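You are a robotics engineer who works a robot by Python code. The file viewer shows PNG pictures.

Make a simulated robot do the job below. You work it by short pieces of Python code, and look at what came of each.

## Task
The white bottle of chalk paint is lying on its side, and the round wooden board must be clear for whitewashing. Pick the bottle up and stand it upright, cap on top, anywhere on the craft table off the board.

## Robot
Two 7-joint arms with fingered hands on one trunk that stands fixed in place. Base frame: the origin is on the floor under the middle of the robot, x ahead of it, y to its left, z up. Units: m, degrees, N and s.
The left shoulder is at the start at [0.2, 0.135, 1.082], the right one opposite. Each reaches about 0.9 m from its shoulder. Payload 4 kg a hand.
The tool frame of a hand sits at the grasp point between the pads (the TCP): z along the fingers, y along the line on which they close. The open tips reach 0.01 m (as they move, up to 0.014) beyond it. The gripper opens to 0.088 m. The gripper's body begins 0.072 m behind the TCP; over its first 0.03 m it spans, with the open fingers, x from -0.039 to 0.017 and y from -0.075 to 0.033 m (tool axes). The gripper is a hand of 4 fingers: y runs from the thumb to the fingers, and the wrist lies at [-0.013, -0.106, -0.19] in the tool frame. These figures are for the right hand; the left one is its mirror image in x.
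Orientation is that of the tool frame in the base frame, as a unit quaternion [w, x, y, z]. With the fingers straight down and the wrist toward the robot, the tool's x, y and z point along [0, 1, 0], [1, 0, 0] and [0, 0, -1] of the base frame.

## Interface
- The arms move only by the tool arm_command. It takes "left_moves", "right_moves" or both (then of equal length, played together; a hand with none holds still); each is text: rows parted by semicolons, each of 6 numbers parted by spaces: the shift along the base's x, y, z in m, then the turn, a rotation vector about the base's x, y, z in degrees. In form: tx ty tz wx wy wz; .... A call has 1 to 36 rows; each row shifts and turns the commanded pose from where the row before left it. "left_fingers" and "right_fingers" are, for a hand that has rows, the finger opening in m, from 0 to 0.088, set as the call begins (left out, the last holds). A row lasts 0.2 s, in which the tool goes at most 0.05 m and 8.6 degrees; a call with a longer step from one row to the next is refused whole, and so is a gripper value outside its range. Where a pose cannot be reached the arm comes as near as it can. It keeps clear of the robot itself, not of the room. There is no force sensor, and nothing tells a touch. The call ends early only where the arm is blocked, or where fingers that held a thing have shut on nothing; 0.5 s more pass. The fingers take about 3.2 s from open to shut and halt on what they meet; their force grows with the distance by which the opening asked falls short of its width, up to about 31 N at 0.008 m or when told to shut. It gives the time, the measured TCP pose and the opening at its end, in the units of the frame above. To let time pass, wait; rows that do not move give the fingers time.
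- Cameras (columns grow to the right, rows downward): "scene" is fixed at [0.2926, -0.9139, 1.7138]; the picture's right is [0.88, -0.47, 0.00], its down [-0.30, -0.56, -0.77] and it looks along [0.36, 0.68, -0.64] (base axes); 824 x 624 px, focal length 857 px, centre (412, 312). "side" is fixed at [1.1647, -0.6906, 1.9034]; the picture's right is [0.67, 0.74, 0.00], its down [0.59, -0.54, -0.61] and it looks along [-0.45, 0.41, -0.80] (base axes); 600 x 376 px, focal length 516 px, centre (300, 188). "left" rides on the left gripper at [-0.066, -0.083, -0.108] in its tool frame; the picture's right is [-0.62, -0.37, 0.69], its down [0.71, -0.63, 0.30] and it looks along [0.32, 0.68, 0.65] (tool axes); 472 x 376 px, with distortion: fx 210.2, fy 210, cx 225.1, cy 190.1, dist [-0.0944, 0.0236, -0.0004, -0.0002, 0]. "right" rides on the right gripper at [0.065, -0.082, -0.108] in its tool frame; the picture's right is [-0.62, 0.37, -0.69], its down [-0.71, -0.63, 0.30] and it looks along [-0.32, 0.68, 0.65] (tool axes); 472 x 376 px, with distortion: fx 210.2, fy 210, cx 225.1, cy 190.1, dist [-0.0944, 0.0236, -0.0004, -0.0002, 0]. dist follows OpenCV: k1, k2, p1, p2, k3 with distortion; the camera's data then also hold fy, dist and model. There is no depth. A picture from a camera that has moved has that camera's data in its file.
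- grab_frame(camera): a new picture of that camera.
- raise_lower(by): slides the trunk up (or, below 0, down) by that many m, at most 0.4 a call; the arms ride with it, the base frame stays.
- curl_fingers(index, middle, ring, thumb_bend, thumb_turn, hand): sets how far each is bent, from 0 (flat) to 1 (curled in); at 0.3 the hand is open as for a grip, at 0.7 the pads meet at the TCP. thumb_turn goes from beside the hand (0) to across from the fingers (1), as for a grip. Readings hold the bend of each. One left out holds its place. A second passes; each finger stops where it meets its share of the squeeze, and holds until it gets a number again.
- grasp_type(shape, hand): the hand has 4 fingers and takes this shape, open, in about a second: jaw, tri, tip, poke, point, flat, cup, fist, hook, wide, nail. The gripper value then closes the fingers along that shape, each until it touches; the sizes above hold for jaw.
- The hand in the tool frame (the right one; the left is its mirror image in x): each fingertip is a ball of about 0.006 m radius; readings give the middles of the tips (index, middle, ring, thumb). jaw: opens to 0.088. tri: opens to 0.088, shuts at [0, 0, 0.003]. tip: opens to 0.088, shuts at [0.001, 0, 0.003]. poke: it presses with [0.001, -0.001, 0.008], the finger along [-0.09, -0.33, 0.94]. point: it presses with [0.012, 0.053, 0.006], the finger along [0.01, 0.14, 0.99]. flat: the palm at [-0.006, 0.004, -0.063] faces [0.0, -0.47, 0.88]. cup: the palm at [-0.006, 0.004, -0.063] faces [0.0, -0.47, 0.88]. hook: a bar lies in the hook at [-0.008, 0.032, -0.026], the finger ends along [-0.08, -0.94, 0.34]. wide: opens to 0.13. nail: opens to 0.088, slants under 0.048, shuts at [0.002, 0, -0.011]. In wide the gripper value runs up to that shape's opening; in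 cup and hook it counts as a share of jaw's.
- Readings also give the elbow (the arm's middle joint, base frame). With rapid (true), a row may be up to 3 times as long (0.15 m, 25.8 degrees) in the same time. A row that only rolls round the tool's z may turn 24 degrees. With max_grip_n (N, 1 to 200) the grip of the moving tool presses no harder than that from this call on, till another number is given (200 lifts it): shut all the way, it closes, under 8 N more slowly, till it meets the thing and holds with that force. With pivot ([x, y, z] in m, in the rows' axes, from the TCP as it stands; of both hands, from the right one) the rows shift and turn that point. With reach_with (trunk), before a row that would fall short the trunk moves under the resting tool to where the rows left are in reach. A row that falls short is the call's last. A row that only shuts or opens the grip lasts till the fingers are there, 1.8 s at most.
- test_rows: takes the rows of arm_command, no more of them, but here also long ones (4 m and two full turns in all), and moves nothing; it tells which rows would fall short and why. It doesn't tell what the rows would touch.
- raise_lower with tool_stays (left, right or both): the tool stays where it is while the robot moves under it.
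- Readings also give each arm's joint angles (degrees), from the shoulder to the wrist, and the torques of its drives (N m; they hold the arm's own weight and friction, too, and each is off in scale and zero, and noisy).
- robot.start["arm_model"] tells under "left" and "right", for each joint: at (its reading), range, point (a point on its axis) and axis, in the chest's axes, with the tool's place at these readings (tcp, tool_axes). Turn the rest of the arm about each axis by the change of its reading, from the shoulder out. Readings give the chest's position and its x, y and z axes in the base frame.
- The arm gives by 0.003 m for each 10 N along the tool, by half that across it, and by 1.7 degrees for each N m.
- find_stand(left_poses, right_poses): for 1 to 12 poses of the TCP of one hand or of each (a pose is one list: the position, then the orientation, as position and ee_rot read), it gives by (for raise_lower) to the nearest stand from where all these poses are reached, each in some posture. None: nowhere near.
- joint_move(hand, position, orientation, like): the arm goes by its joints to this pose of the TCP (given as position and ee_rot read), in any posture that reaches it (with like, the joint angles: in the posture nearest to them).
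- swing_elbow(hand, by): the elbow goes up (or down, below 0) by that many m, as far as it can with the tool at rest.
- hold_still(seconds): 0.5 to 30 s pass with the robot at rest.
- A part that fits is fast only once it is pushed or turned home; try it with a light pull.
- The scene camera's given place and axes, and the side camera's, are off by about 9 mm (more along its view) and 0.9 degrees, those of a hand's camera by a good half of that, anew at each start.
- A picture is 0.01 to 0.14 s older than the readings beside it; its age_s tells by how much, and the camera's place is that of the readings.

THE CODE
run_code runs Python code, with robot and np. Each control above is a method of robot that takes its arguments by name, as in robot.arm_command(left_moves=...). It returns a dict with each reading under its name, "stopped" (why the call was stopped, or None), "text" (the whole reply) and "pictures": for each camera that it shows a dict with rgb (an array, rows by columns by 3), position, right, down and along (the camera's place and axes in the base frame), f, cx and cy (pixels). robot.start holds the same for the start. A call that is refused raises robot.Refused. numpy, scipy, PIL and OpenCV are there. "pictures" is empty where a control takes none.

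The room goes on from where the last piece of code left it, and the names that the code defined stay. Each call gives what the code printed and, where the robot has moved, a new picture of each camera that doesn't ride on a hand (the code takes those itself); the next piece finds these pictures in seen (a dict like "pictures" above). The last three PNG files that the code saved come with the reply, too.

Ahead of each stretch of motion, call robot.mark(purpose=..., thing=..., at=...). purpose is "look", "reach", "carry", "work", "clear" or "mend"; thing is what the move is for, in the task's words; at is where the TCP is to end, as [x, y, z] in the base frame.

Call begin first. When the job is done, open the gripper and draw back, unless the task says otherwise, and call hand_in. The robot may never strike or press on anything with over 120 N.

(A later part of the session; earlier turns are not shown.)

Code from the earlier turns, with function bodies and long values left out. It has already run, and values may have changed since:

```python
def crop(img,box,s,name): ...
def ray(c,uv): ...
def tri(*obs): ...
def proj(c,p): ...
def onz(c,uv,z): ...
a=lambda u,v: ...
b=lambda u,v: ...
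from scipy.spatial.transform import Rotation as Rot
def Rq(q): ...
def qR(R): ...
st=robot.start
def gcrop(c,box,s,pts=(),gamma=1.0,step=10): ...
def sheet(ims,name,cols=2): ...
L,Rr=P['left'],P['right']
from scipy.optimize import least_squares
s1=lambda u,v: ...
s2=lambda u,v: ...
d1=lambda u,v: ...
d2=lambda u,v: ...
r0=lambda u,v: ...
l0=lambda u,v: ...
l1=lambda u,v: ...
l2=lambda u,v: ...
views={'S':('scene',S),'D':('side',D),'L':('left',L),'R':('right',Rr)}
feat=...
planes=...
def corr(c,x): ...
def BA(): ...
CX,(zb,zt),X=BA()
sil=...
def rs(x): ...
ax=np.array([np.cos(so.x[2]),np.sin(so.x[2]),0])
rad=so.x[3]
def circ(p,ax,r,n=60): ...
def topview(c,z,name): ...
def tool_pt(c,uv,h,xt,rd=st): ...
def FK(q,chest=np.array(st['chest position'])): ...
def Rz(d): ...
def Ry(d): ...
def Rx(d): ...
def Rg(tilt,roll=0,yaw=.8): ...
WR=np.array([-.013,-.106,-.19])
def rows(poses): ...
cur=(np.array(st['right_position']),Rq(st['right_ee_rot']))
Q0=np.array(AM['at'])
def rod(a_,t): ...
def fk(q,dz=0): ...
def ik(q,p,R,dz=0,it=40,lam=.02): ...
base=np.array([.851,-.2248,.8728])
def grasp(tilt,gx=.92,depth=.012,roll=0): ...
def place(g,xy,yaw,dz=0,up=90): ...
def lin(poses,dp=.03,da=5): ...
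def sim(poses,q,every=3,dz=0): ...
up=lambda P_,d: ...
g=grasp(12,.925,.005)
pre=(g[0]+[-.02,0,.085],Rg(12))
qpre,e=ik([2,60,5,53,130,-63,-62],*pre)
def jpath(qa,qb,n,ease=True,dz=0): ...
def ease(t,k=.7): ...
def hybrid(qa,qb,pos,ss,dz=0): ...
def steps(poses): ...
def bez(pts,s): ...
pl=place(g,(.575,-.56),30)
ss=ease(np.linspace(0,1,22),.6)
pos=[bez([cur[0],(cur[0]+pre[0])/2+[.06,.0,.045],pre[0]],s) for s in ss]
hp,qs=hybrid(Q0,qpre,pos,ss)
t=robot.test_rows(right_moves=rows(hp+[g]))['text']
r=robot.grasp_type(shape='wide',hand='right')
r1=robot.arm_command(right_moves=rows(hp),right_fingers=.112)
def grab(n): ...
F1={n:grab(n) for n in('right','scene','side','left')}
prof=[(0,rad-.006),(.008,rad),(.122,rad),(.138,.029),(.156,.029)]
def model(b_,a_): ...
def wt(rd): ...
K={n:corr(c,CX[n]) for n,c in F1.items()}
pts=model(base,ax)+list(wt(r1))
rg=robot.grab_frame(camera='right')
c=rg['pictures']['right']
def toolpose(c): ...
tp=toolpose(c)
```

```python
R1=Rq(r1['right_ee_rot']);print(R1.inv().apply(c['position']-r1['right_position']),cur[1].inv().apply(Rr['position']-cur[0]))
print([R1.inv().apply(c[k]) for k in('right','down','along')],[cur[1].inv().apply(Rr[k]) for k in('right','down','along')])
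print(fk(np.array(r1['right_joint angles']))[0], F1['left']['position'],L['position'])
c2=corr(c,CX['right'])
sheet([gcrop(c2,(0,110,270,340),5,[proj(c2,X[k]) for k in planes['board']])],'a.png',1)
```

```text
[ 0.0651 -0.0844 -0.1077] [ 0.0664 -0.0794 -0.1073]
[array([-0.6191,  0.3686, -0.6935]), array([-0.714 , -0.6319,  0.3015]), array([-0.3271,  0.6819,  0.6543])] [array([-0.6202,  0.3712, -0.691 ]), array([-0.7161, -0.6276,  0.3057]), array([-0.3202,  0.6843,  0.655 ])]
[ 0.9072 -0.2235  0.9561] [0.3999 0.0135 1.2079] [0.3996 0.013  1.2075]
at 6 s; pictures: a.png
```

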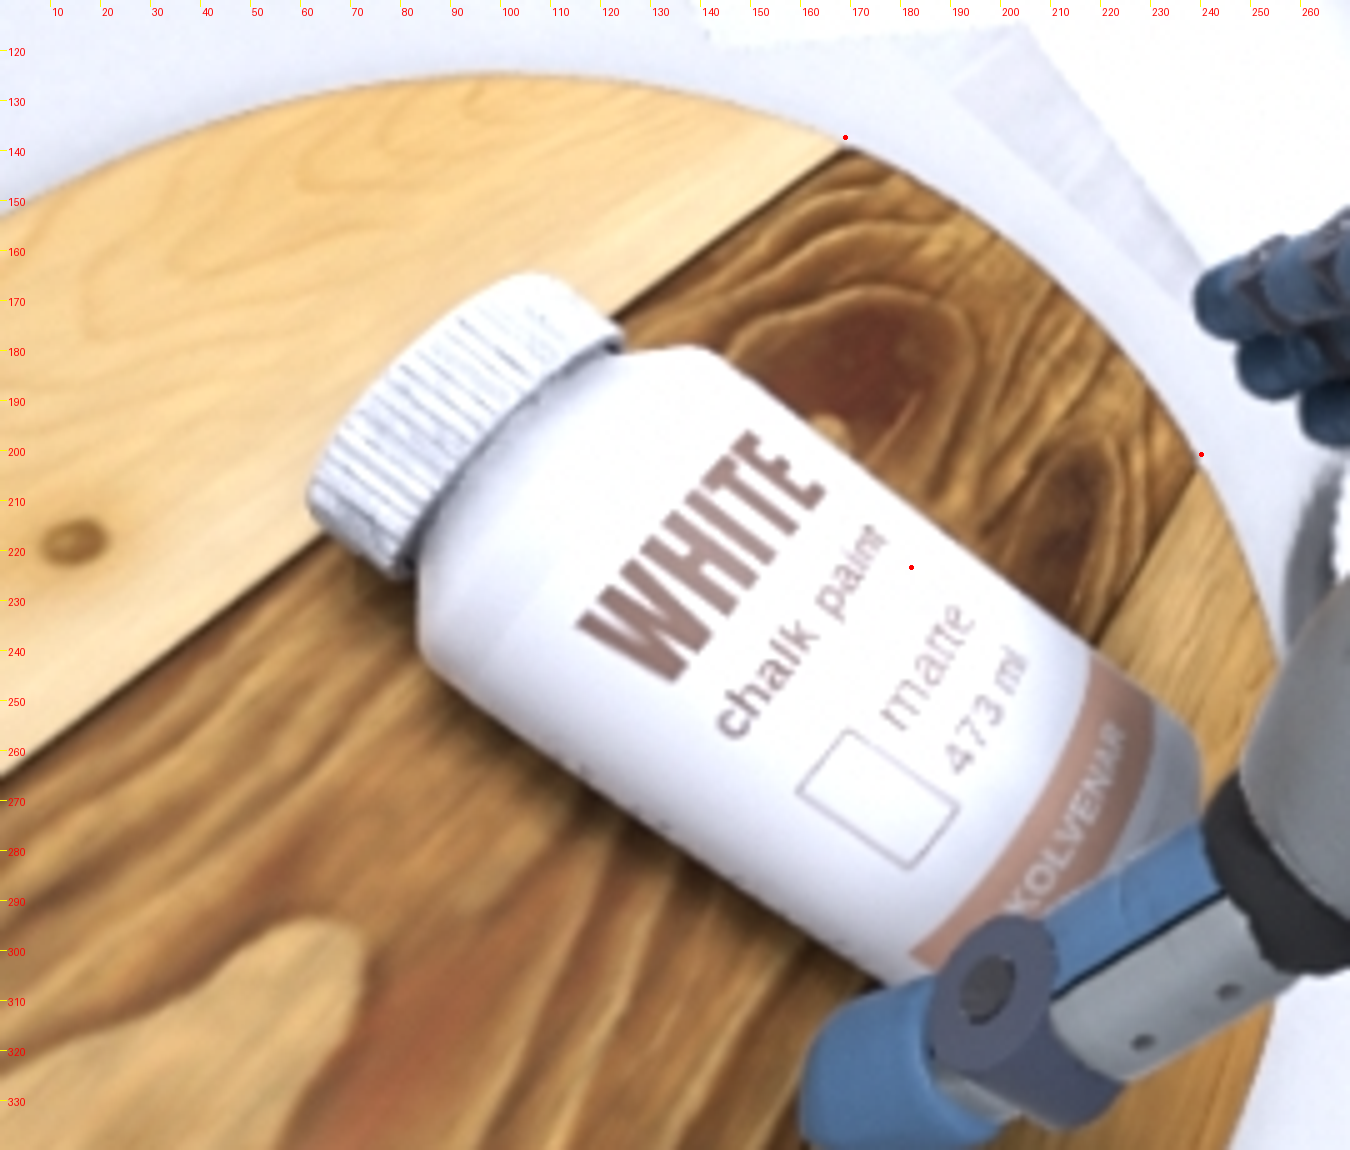

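```python
MT={'right':(np.array([.0655,-.0822,-.1077]),np.array([[-.6197,.37,-.6922],[-.715,-.6297,.3037],[-.3236,.683,.6547]]).T),
    'left':(np.array([-.0655,-.0825,-.1077]),np.array([[-.6197,-.37,.6922],[.715,-.6297,.3037],[.3236,.683,.6547]]).T)}
def toolpose(c,h='right'):
    R=Rot.from_matrix(np.array([c['right'],c['down'],c['along']]).T)*Rot.from_matrix(MT[h][1]).inv()
    return c['position']-R.apply(MT[h][0]),R
def tipsw(c,rd,h='right'):
    p,R=toolpose(c,h);return p+R.apply(np.array(rd[h+'_fingertips']))
print(toolpose(Rr)[0],toolpose(L,'left')[0],toolpose(c)[0])
tR,tL,t1=tipsw(Rr,st),tipsw(L,st,'left'),tipsw(c,r1)
known=[('S',tR[3],(230.5,448.5),1.5),('S',tR[2],(336.5,427.3),1.5),('S',tR[1],(330,420),1.5),('S',tL[3],(131,191),1.5),('S',tL[0],(208.3,174.3),1.2),
('D',tR[2],(197,172.6),1),('D',tR[1],(203,170),1),('D',tR[0],(208,165.7),1),('D',tL[3],(326,49.2),1),('D',tL[0],(354,69.8),1),
('L',tL[0],(217.5,185.3),1.5),('L',tL[1],(208.5,196.5),1.5),('L',tL[2],(196,206),1.5),('L',tL[3],(274,304.5),4),
('R',tR[0],(236,181.5),1.5),('R',tR[1],(245.5,192.7),1.5),('R',tR[2],(257.5,203),1.5),('R',tR[3],(182,301.5),4),
('S',t1[2],(574.2,334),1.2),('S',t1[1],(583,332),1.2),('S',t1[0],(591.7,325),1.2),('S',t1[3],(532,273.7),1.5),('D',t1[3],(399.5,258.3),1),('D',t1[0],(360.5,298.3),1),
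('R1',t1[0],(246,170),1.5),('R1',t1[1],(254.5,182.5),1.5),('R1',t1[3],(177,328),4)]
views['R1']=('right',c)
e1=lambda u,v:(u/5,110+v/5)
feat['seam2near']['R1']=e1(845,146);feat['seam1near']['R1']=e1(1201,462)
feat['k3']=dict(D=b(861,609),L=l0(993,320),R1=e1(74,542))
feat['band2']=dict(L=l0(1160,268),R1=e1(908,952))
feat['pcor']=dict(S=(705,409),R1=e1(1025,24))
planes['board'].append('k3')
CX,(zb,zt),X=BA()
C={v:corr(c_,CX[n]) for v,(n,c_) in views.items()}
sil+=[('R1',e1(750,379)),('R1',e1(920,511)),('R1',e1(1080,636)),('R1',e1(470,700)),('R1',e1(680,843)),('R1',e1(860,963))]
so=least_squares(rs,[-.225,.872,0,.036]);print(so.x,np.degrees(so.x[2]),so.fun,X['pcor'])
print(tri((C['S'],a(322,350)),(C['R'],r0(371,354)),(C['L'],l0(1285,220))))
```

```text
[ 0.4614 -0.3501  1.0605] [0.4822 0.0785 1.0999] [ 0.9079 -0.2221  0.955 ]
ws L [0.5554 1.4044]
pcor S [-1.3131  0.6756]
pcor R1 [-0.2787 -8.9897]
tip S [ 1.6266 -0.1147]
tip S [-0.3387 -0.2451]
tip S [ 0.1613 -0.0846]
tip S [-0.434   0.3054]
tip S [-1.091   0.1978]
tip D [ 0.0769 -0.0909]
tip D [-0.2374 -0.0238]
tip D [-0.2856  0.2623]
tip D [0.3813 0.5942]
tip D [-0.1882  0.4836]
tip L [-0.3181 -0.2794]
tip L [-0.3017 -0.5436]
tip L [0.7905 1.3865]
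tip L [-1.2927 -1.4248]
tip R [-0.275  0.913]
tip R [-0.2377  0.6644]
tip R [0.1475 0.3301]
tip R [ 1.3338 -3.8189]
tip S [ 0.3397 -0.1333]
tip S [ 0.3059 -1.6983]
tip S [-0.0321 -0.5564]
tip S [ 1.3189 -0.6384]
tip D [0.0686 0.4224]
tip D [0.8009 0.0462]
tip R1 [-0.1431  0.6513]
tip R1 [ 0.3155 -0.2831]
tip R1 [ 2.0898 -5.6701]
[[ 0.0038 -0.0009  0.0173 -0.0195  0.0093 -0.0093]
 [ 0.0005 -0.0029  0.0097  0.0081  0.0094 -0.0045]
 [-0.0045 -0.0019  0.0028  0.0014  0.0033 -0.0084]
 [ 0.0004  0.001   0.0034  0.0014  0.0033  0.0028]] [0.8383 0.8199] [0.0011 0.0013 0.0011 0.001  0.0012]
[-0.2221  0.8749  0.0178  0.0369] 1.0198542390052825 [-0.0002 -0.0001  0.0003 -0.0005 -0.0001 -0.001  -0.0001 -0.0002 -0.0009
  0.0014  0.0014  0.0011 -0.     -0.0007 -0.0003  0.0007  0.0021 -0.0003
 -0.0003 -0.0025  0.0001  0.0006  0.0006  0.0001 -0.0005 -0.0006] [ 0.9986 -0.4243  0.8899]
(array([ 0.8523, -0.2227,  0.8766]), [0.000671676621894069, 0.00032384760820495086, 0.0003687513608192152])
at 6 s; pictures: none, as the robot has not moved
```

```python
del feat['pcor']
import io,contextlib
with contextlib.redirect_stdout(io.StringIO()): CX,(zb,zt),X=BA()
C={v:corr(c_,CX[n]) for v,(n,c_) in views.items()}
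so=least_squares(rs,[-.225,.872,0,.036]);print(zb,zt,so.x)
ax=np.array([np.cos(so.x[2]),np.sin(so.x[2]),0]);rad=so.x[3]
base=np.array([.9,so.x[0],so.x[1]])-.049*ax
g=grasp(12,.925,.006);print(g[0])
cmd=(np.array([.9078,-.2223,.9545]),pre[1])
path=[(bez([cmd[0],g[0]+[-.003,0,.04],g[0]],s),g[1]) for s in ease(np.linspace(0,1,7))]
t=robot.test_rows(right_moves=rows(path))['text'];print(t)
assert t.startswith('every') and abs(g[0][1]+.2225)<.003 and abs(g[0][2]-.868)<.003
robot.mark(purpose='reach',thing='white bottle of chalk paint',at=[float(v) for v in g[0]])
r2=robot.arm_command(right_moves=rows(path),right_fingers=.104);cmd=g
def brief(r): print({k:v for k,v in r.items() if k.startswith('right') or k in('stopped','time_s','chest position')})
brief(r2)
if r2['stopped'] is None and np.linalg.norm(np.array(r2['right_position'])-g[0])<.006:
    r3=robot.arm_command(right_moves='0 0 0 0 0 0',right_fingers=0.0);brief(r3)
    K={n:corr(grab(n),CX[n]) for n in('right','scene','side','left')}
    pts=model(base,ax)+list(tipsw(grab('right'),r3))
    gcrop(K['right'],(0,0,472,376),3,[proj(K['right'],p) for p in pts],step=20).save('a.png')
    sheet([gcrop(K['scene'],(470,240,660,410),5,[proj(K['scene'],p) for p in pts]),gcrop(K['side'],(310,210,460,360),6,[proj(K['side'],p) for p in pts]),gcrop(K['left'],(235,0,385,110),6)],'b.png')
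```

```text
0.838543344587564 0.8199771314787652 [-0.2226  0.8752  0.018   0.0368]
[ 0.9262 -0.2221  0.8694]
every row is in reach
right fingertips at the last pose, as now bent (base frame): [[0.93, -0.283, 0.874], [0.917, -0.284, 0.87], [0.902, -0.284, 0.87], [0.923, -0.16, 0.874]]
{'stopped': None, 'time_s': 7.7, 'right_position': [0.9249, -0.2227, 0.8694], 'right_ee_rot': [-0.001, 0.995, 0.01, 0.103], 'right_opening': 0.1028, 'right_shape': 'wide', 'right_bend': [0.25, 0.25, 0.24, 0.0, 0.99], 'right_fingertips': [[0.0051, 0.0574, -0.0018], [-0.0093, 0.0576, -0.001], [-0.0228, 0.0582, -0.0043], [0.0003, -0.0576, -0.0022]], 'right_joint angles': [1.1, 76.4, 9.5, 34.6, 128.6, -66.8, -66.4], 'right_joint torques': [0.41, -23.88, 0.33, -5.27, -0.59, 0.08, 0.04], 'right_elbow': [0.559, -0.1363, 1.1297], "right joints allow a turn about the tool's z of": [0.0, -150.0], 'chest position': [0.2018, 0.0004, 1.081]}
{'stopped': None, 'time_s': 10.0, 'right_position': [0.9248, -0.2231, 0.8698], 'right_ee_rot': [-0.002, 0.995, 0.01, 0.104], 'right_opening': 0.0731, 'right_shape': 'wide', 'right_bend': [0.36, 0.42, 0.43, 0.36, 0.98], 'right_fingertips': [[0.0042, 0.0422, 0.0052], [-0.0101, 0.0371, 0.0036], [-0.024, 0.0372, -0.0008], [0.0003, -0.04, 0.0031]], 'right_joint angles': [1.2, 76.1, 9.5, 35.1, 128.5, -66.5, -66.3], 'right_joint torques': [0.88, -22.75, 0.33, -4.94, -0.46, -0.02, 0.06], 'right_elbow': [0.5612, -0.1348, 1.133], "right joints allow a turn about the tool's z of": [0.0, -150.0], 'chest position': [0.2017, 0.0005, 1.081]}
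at 10 s; pictures: scene, side, a.png, b.png
```

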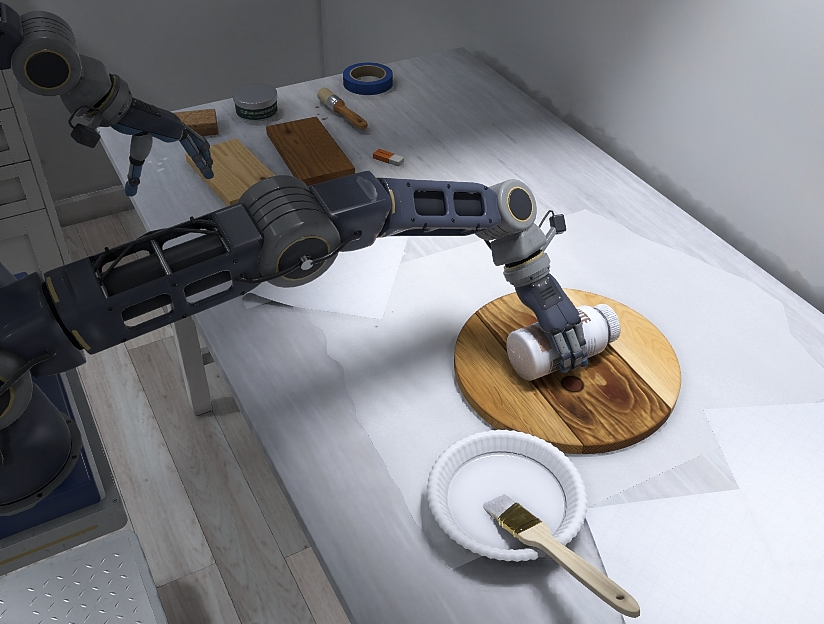

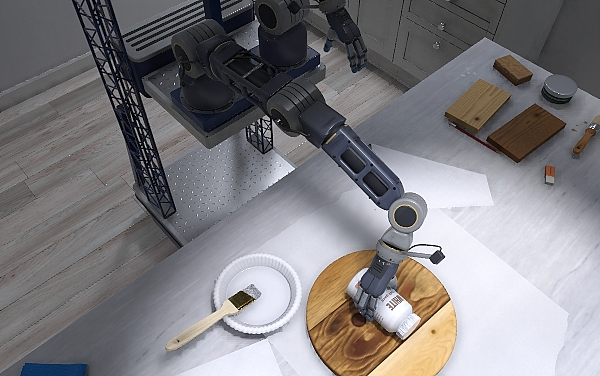

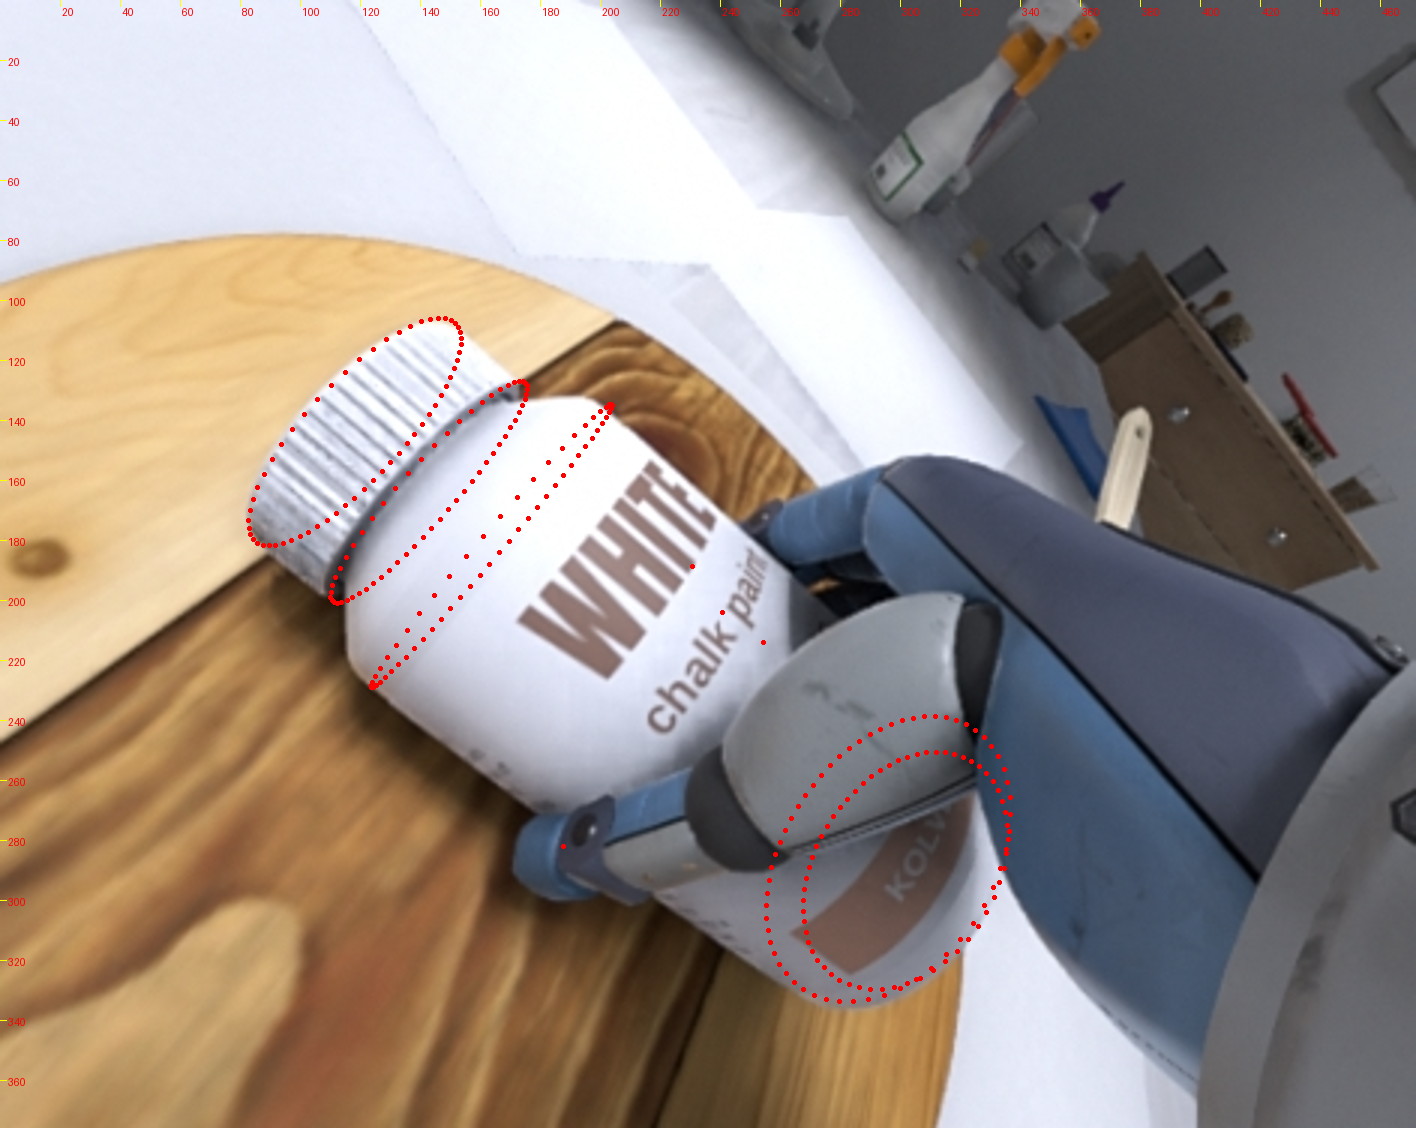

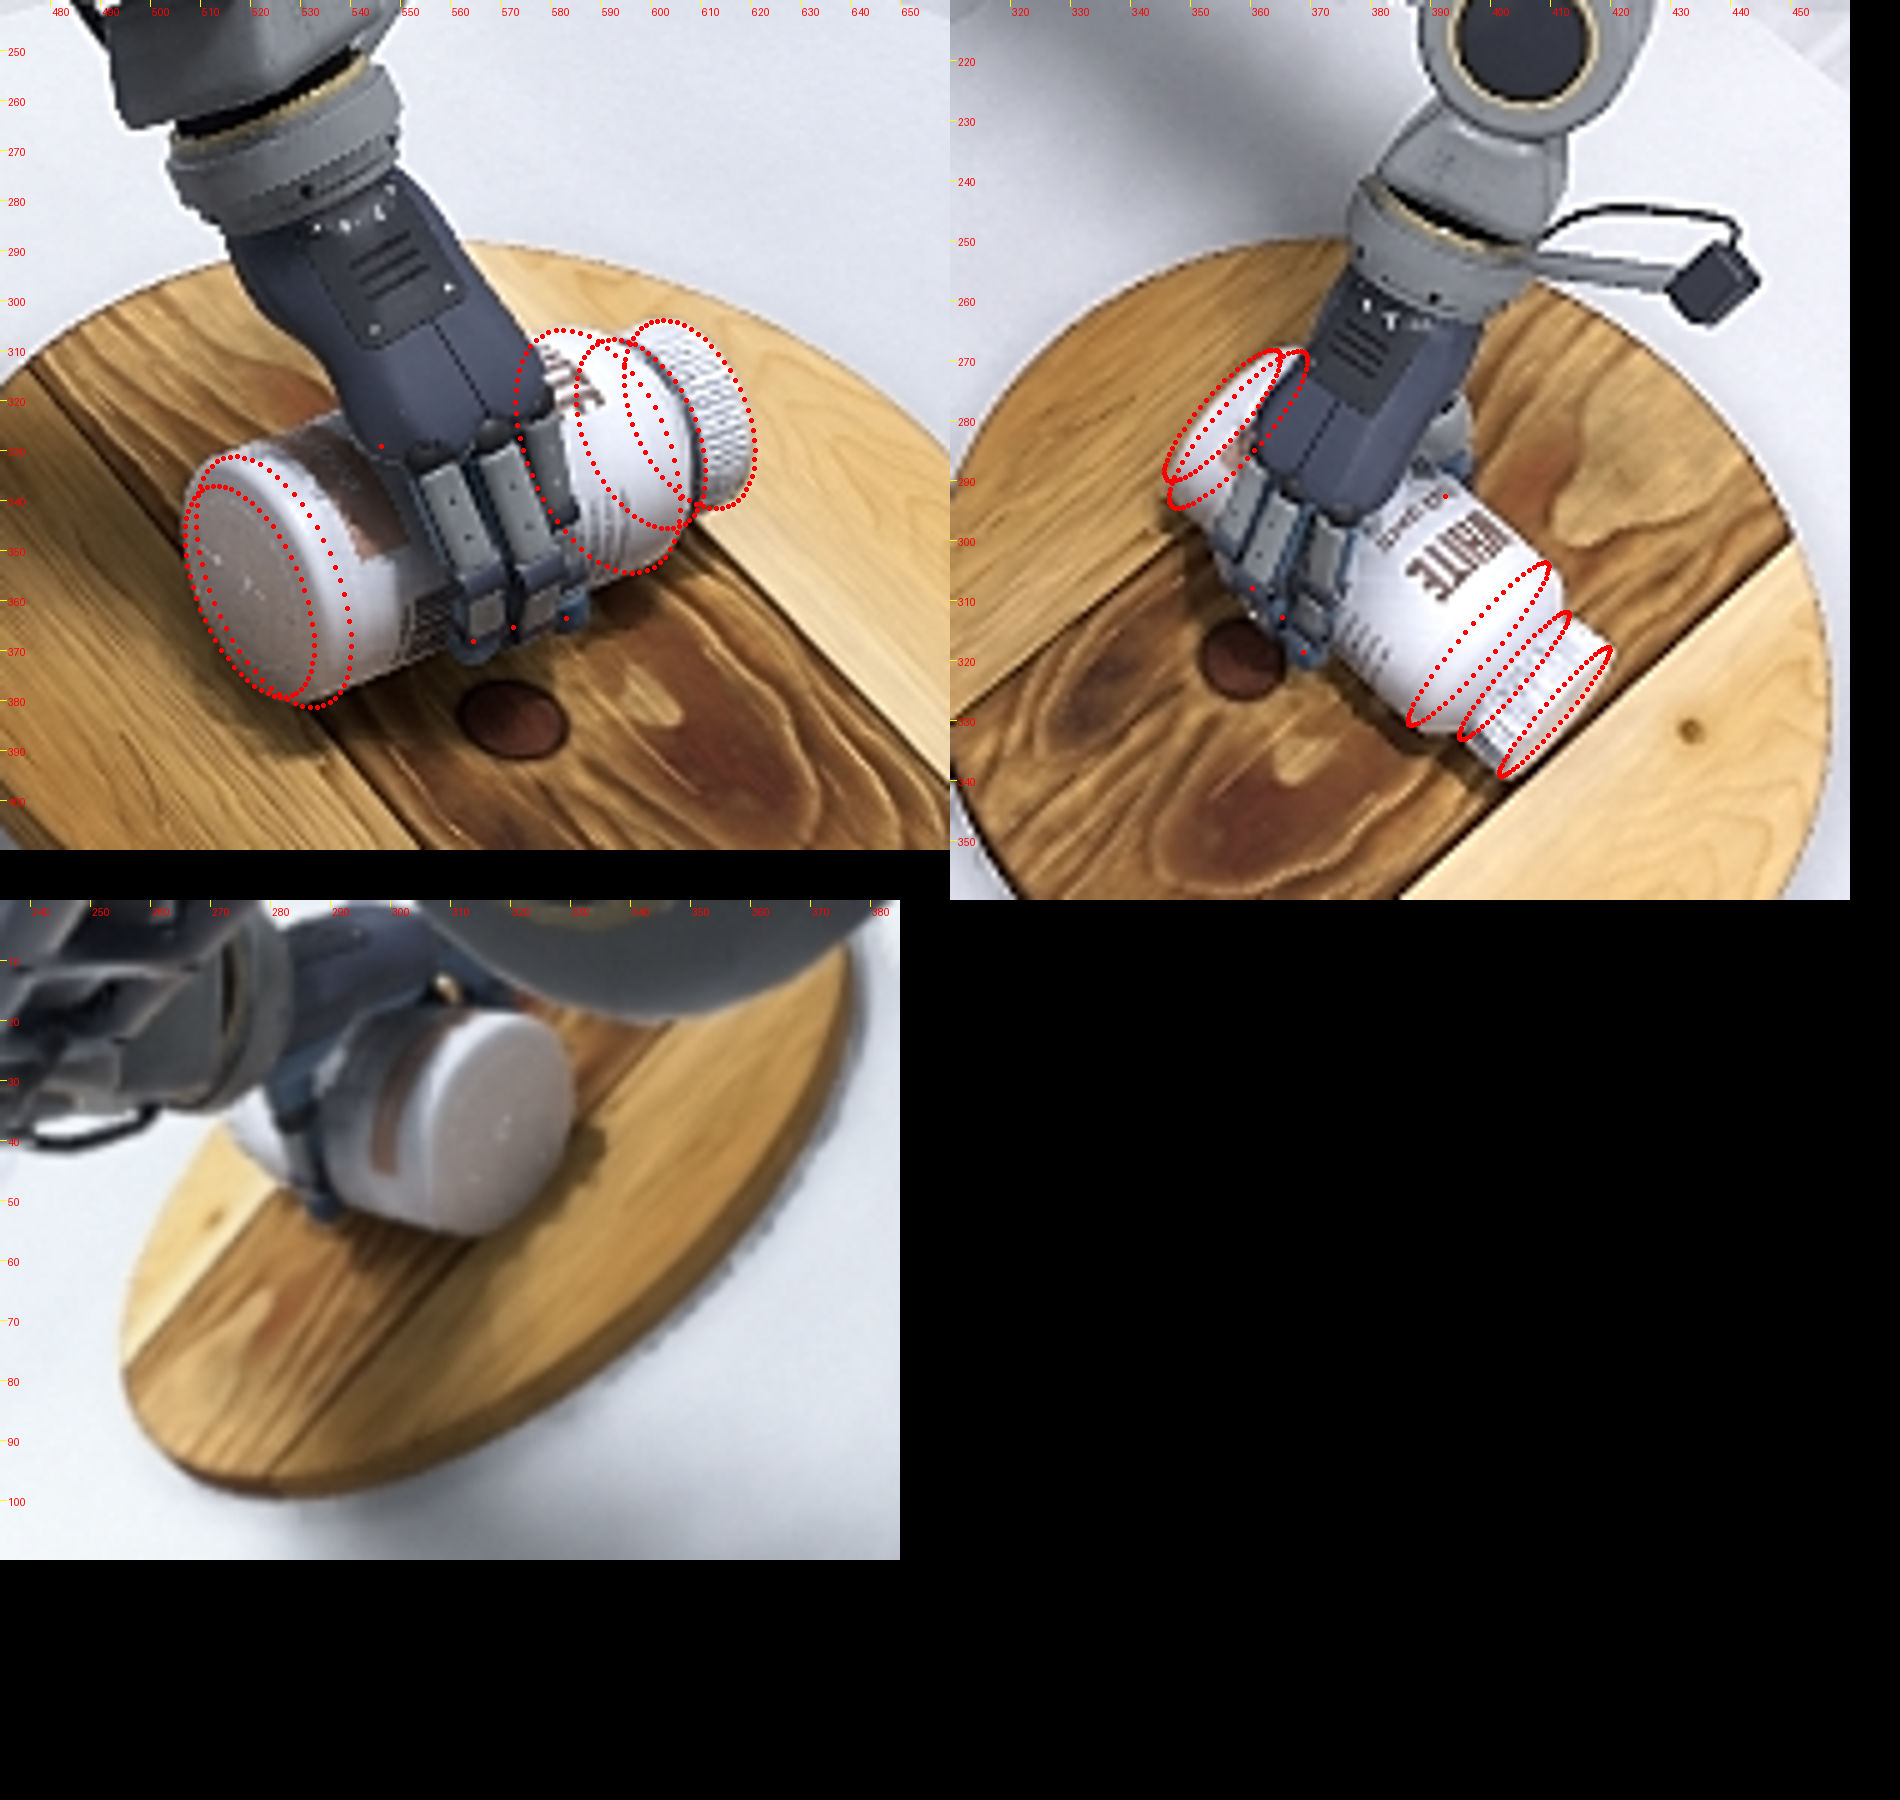

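```python
G0=grab('right')
pl=place(g,(.575,-.56),30)
lift=up(g,[-.008,0,.05])
hov=up(pl,[0,0,.035])
qn=np.array(r3['right_joint angles'])
ql,e=ik(qn,*lift);print(ql,e)
for seed in([75,70,12,100,108,80,-80],[88,78,28,100,105,70,-85]):
    qh,e=ik(seed,*hov);print(qh,e)
    ss=ease(np.linspace(0,1,31),.6)
    pos=[bez([lift[0],lift[0]+[-.04,0,.14],[.66,-.40,1.04],hov[0]+[0,0,.16],hov[0]],s) for s in ss]
    cp,qs=hybrid(ql,qh,pos,ss);cp[0]=lift;cp[-1]=hov
    bt=g[1].inv().apply(np.array(model(base,ax))-g[0]);at=g[1].inv().apply(ax)
    for (p,R),q in list(zip(cp,qs))[::2]:
        w=p+R.apply(bt);print(p.round(3),q.round(),R.apply(at).round(2),'low',w[:,2].min().round(3),'wr',(p+R.apply(WR)).round(2))
    print(steps(cp),robot.test_rows(right_moves=rows([g]+cp+[pl,up(pl,-pl[1].apply([0,0,.08])*[1,1,0])]))['text'])
```

```text
[  1.6166  69.7646   9.8552  39.8306 129.0117 -68.3393 -66.846 ] 1.9138111011091384e-05
[ 79.4142  69.2612  14.0901  99.4004 112.0096  82.8271 -76.8163] 3.409742968285102e-05
[ 0.918 -0.222  0.919] [  2.  70.  10.  40. 129. -68. -67.] [1.   0.02 0.  ] low 0.888 wr [ 0.86 -0.12  1.1 ]
[ 0.913 -0.223  0.934] [  3.  65.  10.  47. 129. -64. -67.] [1.   0.07 0.01] low 0.903 wr [ 0.85 -0.12  1.12]
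[ 0.904 -0.226  0.951] [  4.  60.  10.  55. 128. -59. -67.] [0.99 0.13 0.02] low 0.918 wr [ 0.83 -0.13  1.13]
[ 0.89  -0.234  0.97 ] [  7.  53.  10.  65. 127. -52. -68.] [0.98 0.21 0.05] low 0.935 wr [ 0.81 -0.15  1.15]
[ 0.865 -0.25   0.992] [ 11.  45.  11.  77. 126. -42. -69.] [0.95 0.28 0.1 ] low 0.954 wr [ 0.77 -0.18  1.17]
[ 0.829 -0.277  1.012] [ 17.  37.  11.  90. 125. -30. -69.] [0.92 0.34 0.18] low 0.969 wr [ 0.72 -0.22  1.19]
[ 0.783 -0.317  1.029] [ 26.  29.  11. 101. 123. -16. -70.] [0.89 0.37 0.28] low 0.98 wr [ 0.65 -0.28  1.2 ]
[ 0.731 -0.367  1.04 ] [ 38.  24.  12. 111. 121.  -1. -71.] [0.84 0.35 0.41] low 0.984 wr [ 0.58 -0.34  1.2 ]
[ 0.682 -0.42   1.044] [ 50.  23.  12. 117. 120.  15. -72.] [0.78 0.3  0.55] low 0.981 wr [ 0.51 -0.4   1.18]
[ 0.641 -0.469  1.04 ] [ 62.  27.  13. 119. 118.  31. -73.] [0.69 0.23 0.69] low 0.969 wr [ 0.45 -0.45  1.15]
[ 0.612 -0.507  1.027] [ 71.  34.  13. 118. 116.  45. -74.] [0.56 0.16 0.81] low 0.951 wr [ 0.41 -0.5   1.1 ]
[ 0.595 -0.532  1.008] [ 76.  43.  13. 115. 115.  57. -75.] [0.41 0.1  0.91] low 0.929 wr [ 0.38 -0.53  1.05]
[ 0.586 -0.546  0.986] [ 78.  51.  14. 111. 114.  66. -76.] [0.27 0.06 0.96] low 0.907 wr [ 0.37 -0.54  0.99]
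[ 0.582 -0.553  0.965] [ 79.  58.  14. 107. 113.  73. -76.] [0.16 0.03 0.99] low 0.887 wr [ 0.36 -0.55  0.95]
[ 0.58  -0.556  0.947] [ 80.  64.  14. 103. 112.  79. -77.] [0.07 0.01 1.  ] low 0.87 wr [ 0.37 -0.56  0.91]
[ 0.58  -0.557  0.93 ] [ 79.  69.  14.  99. 112.  83. -77.] [-0.  0.  1.] low 0.855 wr [ 0.37 -0.56  0.88]
(np.float64(0.03705491480488369), np.float64(5.47897125915651)) every row is in reach
right fingertips at the last pose, as now bent (base frame): [[0.536, -0.63, 0.899], [0.535, -0.625, 0.886], [0.534, -0.626, 0.871], [0.493, -0.56, 0.896]]
[ 90.5977  73.4212  28.6785  99.4044 103.4318  70.7563 -80.7717] 4.08135719985633e-05
[ 0.918 -0.222  0.919] [  2.  70.  10.  40. 129. -68. -67.] [1.   0.02 0.  ] low 0.888 wr [ 0.86 -0.12  1.1 ]
[ 0.913 -0.223  0.934] [  3.  65.  10.  47. 128. -64. -67.] [1.   0.07 0.01] low 0.903 wr [ 0.85 -0.12  1.12]
[ 0.904 -0.226  0.951] [  5.  60.  11.  55. 127. -60. -68.] [0.99 0.13 0.02] low 0.918 wr [ 0.84 -0.13  1.13]
[ 0.89  -0.234  0.97 ] [  7.  53.  12.  65. 126. -53. -68.] [0.98 0.21 0.04] low 0.936 wr [ 0.81 -0.15  1.15]
[ 0.865 -0.25   0.992] [ 12.  46.  13.  76. 125. -44. -69.] [0.95 0.29 0.08] low 0.955 wr [ 0.77 -0.18  1.17]
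[ 0.829 -0.277  1.012] [ 19.  38.  15.  88. 123. -33. -70.] [0.92 0.36 0.15] low 0.971 wr [ 0.72 -0.22  1.19]
[ 0.783 -0.317  1.029] [ 29.  30.  16. 100. 120. -21. -72.] [0.89 0.4  0.23] low 0.983 wr [ 0.66 -0.27  1.2 ]
[ 0.731 -0.367  1.04 ] [ 42.  25.  18. 110. 118.  -6. -73.] [0.85 0.41 0.34] low 0.988 wr [ 0.59 -0.33  1.2 ]
[ 0.682 -0.42   1.044] [ 56.  24.  20. 115. 115.   9. -75.] [0.8  0.38 0.47] low 0.985 wr [ 0.52 -0.4   1.19]
[ 0.641 -0.469  1.04 ] [ 69.  27.  22. 117. 112.  23. -76.] [0.72 0.33 0.61] low 0.974 wr [ 0.46 -0.45  1.16]
[ 0.612 -0.507  1.027] [ 79.  34.  24. 116. 110.  36. -77.] [0.6  0.26 0.75] low 0.954 wr [ 0.41 -0.5   1.12]
[ 0.595 -0.532  1.008] [ 85.  44.  25. 113. 108.  47. -78.] [0.46 0.19 0.87] low 0.93 wr [ 0.38 -0.53  1.06]
[ 0.586 -0.546  0.986] [ 89.  53.  27. 109. 106.  56. -79.] [0.31 0.13 0.94] low 0.907 wr [ 0.37 -0.55  1.  ]
[ 0.582 -0.553  0.965] [ 90.  61.  28. 106. 105.  62. -80.] [0.18 0.07 0.98] low 0.887 wr [ 0.36 -0.56  0.95]
[ 0.58  -0.556  0.947] [ 91.  68.  28. 102. 104.  67. -80.] [0.08 0.03 1.  ] low 0.87 wr [ 0.37 -0.56  0.91]
[ 0.58  -0.557  0.93 ] [ 91.  73.  29.  99. 103.  71. -81.] [-0.  0.  1.] low 0.855 wr [ 0.37 -0.56  0.88]
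(np.float64(0.03705491480488369), np.float64(5.819791004270952)) every row is in reach
right fingertips at the last pose, as now bent (base frame): [[0.536, -0.63, 0.899], [0.535, -0.625, 0.885], [0.534, -0.626, 0.871], [0.493, -0.56, 0.896]]
at 10 s; pictures: scene, side
```

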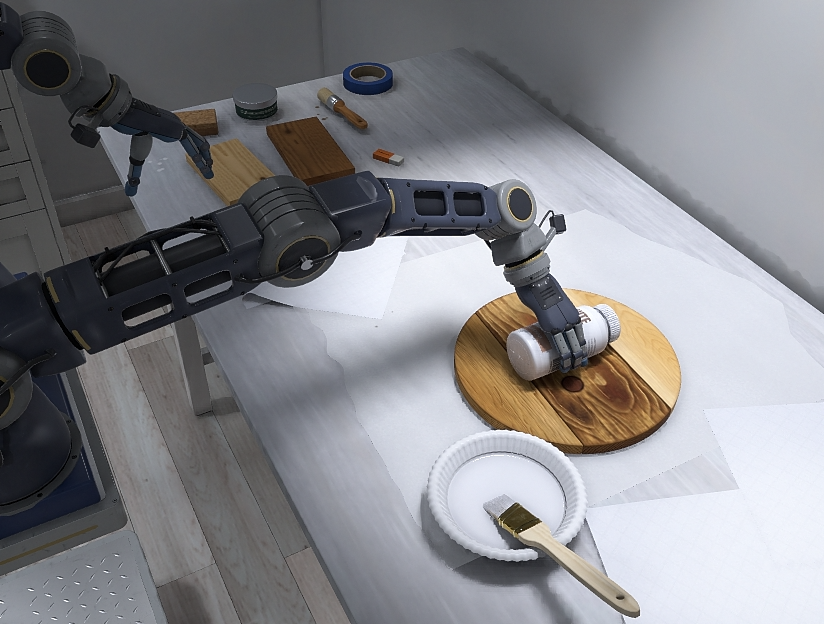

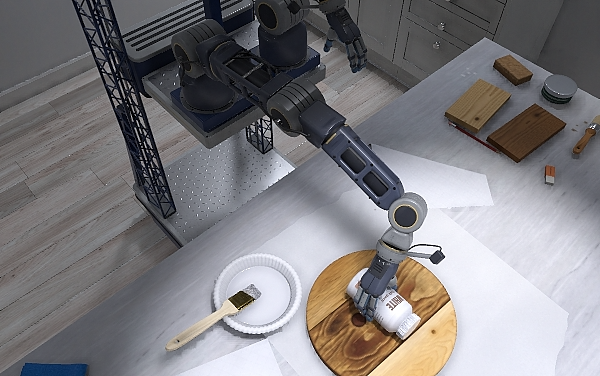

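```python
robot.mark(purpose='carry',thing='white bottle of chalk paint',at=[float(v) for v in pl[0]])
lift=up(g,[-.006,0,.04])
path=[(g[0]+(lift[0]-g[0])*s,g[1]) for s in(0,.12,.38,.72,1)]
r4=robot.arm_command(right_moves=rows(path));cmd=lift;brief(r4)
G1=grab('right')
sheet([gcrop(G0,(60,80,360,360),3,step=20),gcrop(G1,(60,80,360,360),3,step=20)],'a.png')
```

```text
{'stopped': None, 'time_s': 11.2, 'right_position': [0.9189, -0.2236, 0.9073], 'right_ee_rot': [0.0, 0.995, 0.009, 0.103], 'right_opening': 0.073, 'right_shape': 'wide', 'right_bend': [0.36, 0.42, 0.43, 0.36, 0.98], 'right_fingertips': [[0.0049, 0.0411, 0.0045], [-0.0104, 0.0364, 0.0049], [-0.0228, 0.0373, 0.0], [-0.0003, -0.0404, 0.0024]], 'right_joint angles': [1.8, 70.2, 10.2, 40.8, 128.2, -67.3, -66.0], 'right_joint torques': [0.51, -26.34, 0.68, -6.83, -0.82, -0.09, 0.09], 'right_elbow': [0.5478, -0.1371, 1.1679], "right joints allow a turn about the tool's z of": [10.0, -160.0], 'chest position': [0.2019, 0.0004, 1.081]}
at 11 s; pictures: scene, side, a.png
```

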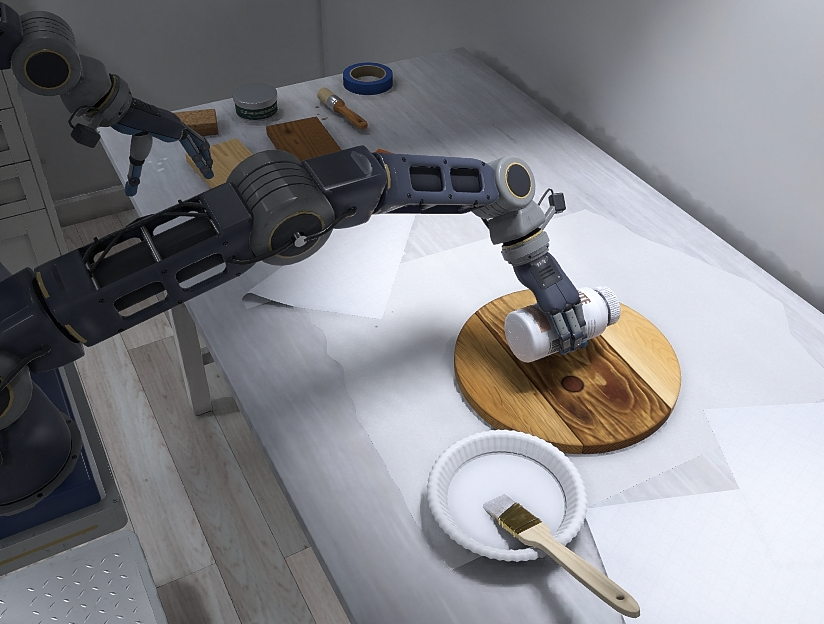

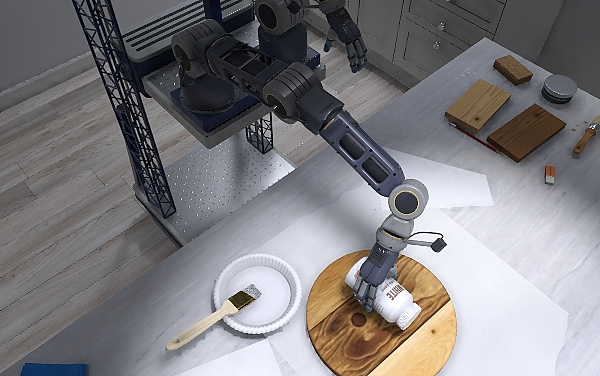

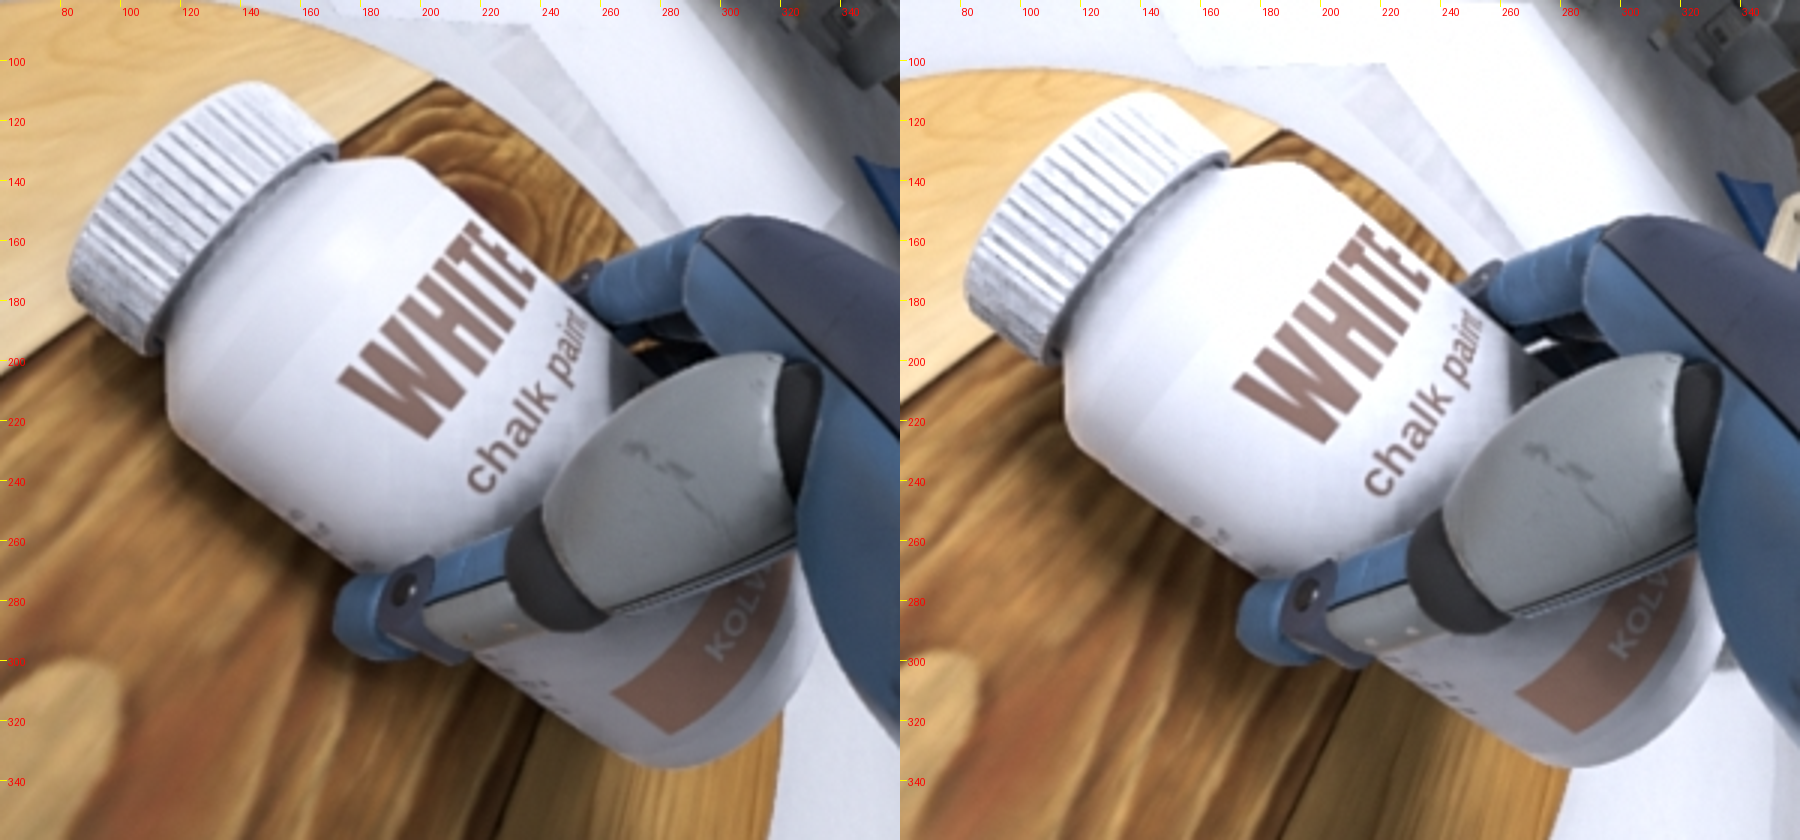

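```python
ql,e=ik(np.array(r4['right_joint angles']),*lift)
qh,e=ik([80,72,18,100,108,78,-80],*hov)
ss=ease(np.linspace(0,1,29),.6)
pos=[bez([lift[0],lift[0]+[-.04,0,.15],[.66,-.40,1.04],hov[0]+[0,0,.15],hov[0]],s) for s in ss]
cp,qs=hybrid(ql,qh,pos,ss);cp[0]=lift;cp[-1]=hov
t=robot.test_rows(right_moves=rows(cp+[pl]))['text'];print(steps(cp),t)
assert t.startswith('every')
r5=robot.arm_command(right_moves=rows(cp));cmd=hov;brief(r5);print(hov[0],np.array(qR(hov[1])))
F5={n:grab(n) for n in('right','scene','side','left')};K={n:corr(c_,CX[n]) for n,c_ in F5.items()}
tp=toolpose(F5['right']);pts=list(tp[0]+tp[1].apply(bt))
sheet([gcrop(G1,(60,80,360,360),3,step=20),gcrop(F5['right'],(60,80,360,360),3,step=20)],'a.png')
gcrop(K['side'],(60,200,260,376),6,[proj(K['side'],p) for p in pts]).save('b.png')
sheet([gcrop(K['right'],(0,0,472,376),2,step=40),gcrop(K['left'],(0,0,472,376),2,[proj(K['left'],p) for p in pts[::4]],step=40)],'c.png')
```

```text
(np.float64(0.03982239512793644), np.float64(5.994621196426665)) every row is in reach
right fingertips at the last pose, as now bent (base frame): [[0.603, -0.59, 0.9], [0.602, -0.585, 0.885], [0.602, -0.586, 0.872], [0.562, -0.521, 0.895]]
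{'stopped': None, 'time_s': 17.2, 'right_position': [0.5781, -0.557, 0.9303], 'right_ee_rot': [-0.202, 0.608, 0.162, 0.751], 'right_opening': 0.0708, 'right_shape': 'wide', 'right_bend': [0.39, 0.43, 0.43, 0.37, 0.98], 'right_fingertips': [[0.0044, 0.0391, 0.0053], [-0.0091, 0.0348, 0.0045], [-0.0231, 0.0365, 0.0004], [0.0005, -0.0406, 0.0035]], 'right_joint angles': [82.6, 69.9, 18.0, 100.0, 109.8, 79.9, -78.4], 'right_joint torques': [0.29, -21.22, 4.25, -2.44, 0.19, 1.63, 0.03], 'right_elbow': [0.2575, -0.4842, 1.1719], "right joints allow a turn about the tool's z of": [150.0, -110.0], 'chest position': [0.2012, -0.0006, 1.081]}
[ 0.5799 -0.5568  0.9302] [-0.2011  0.6079  0.1629  0.7507]
at 17 s; pictures: scene, side, a.png, b.png, c.png
```

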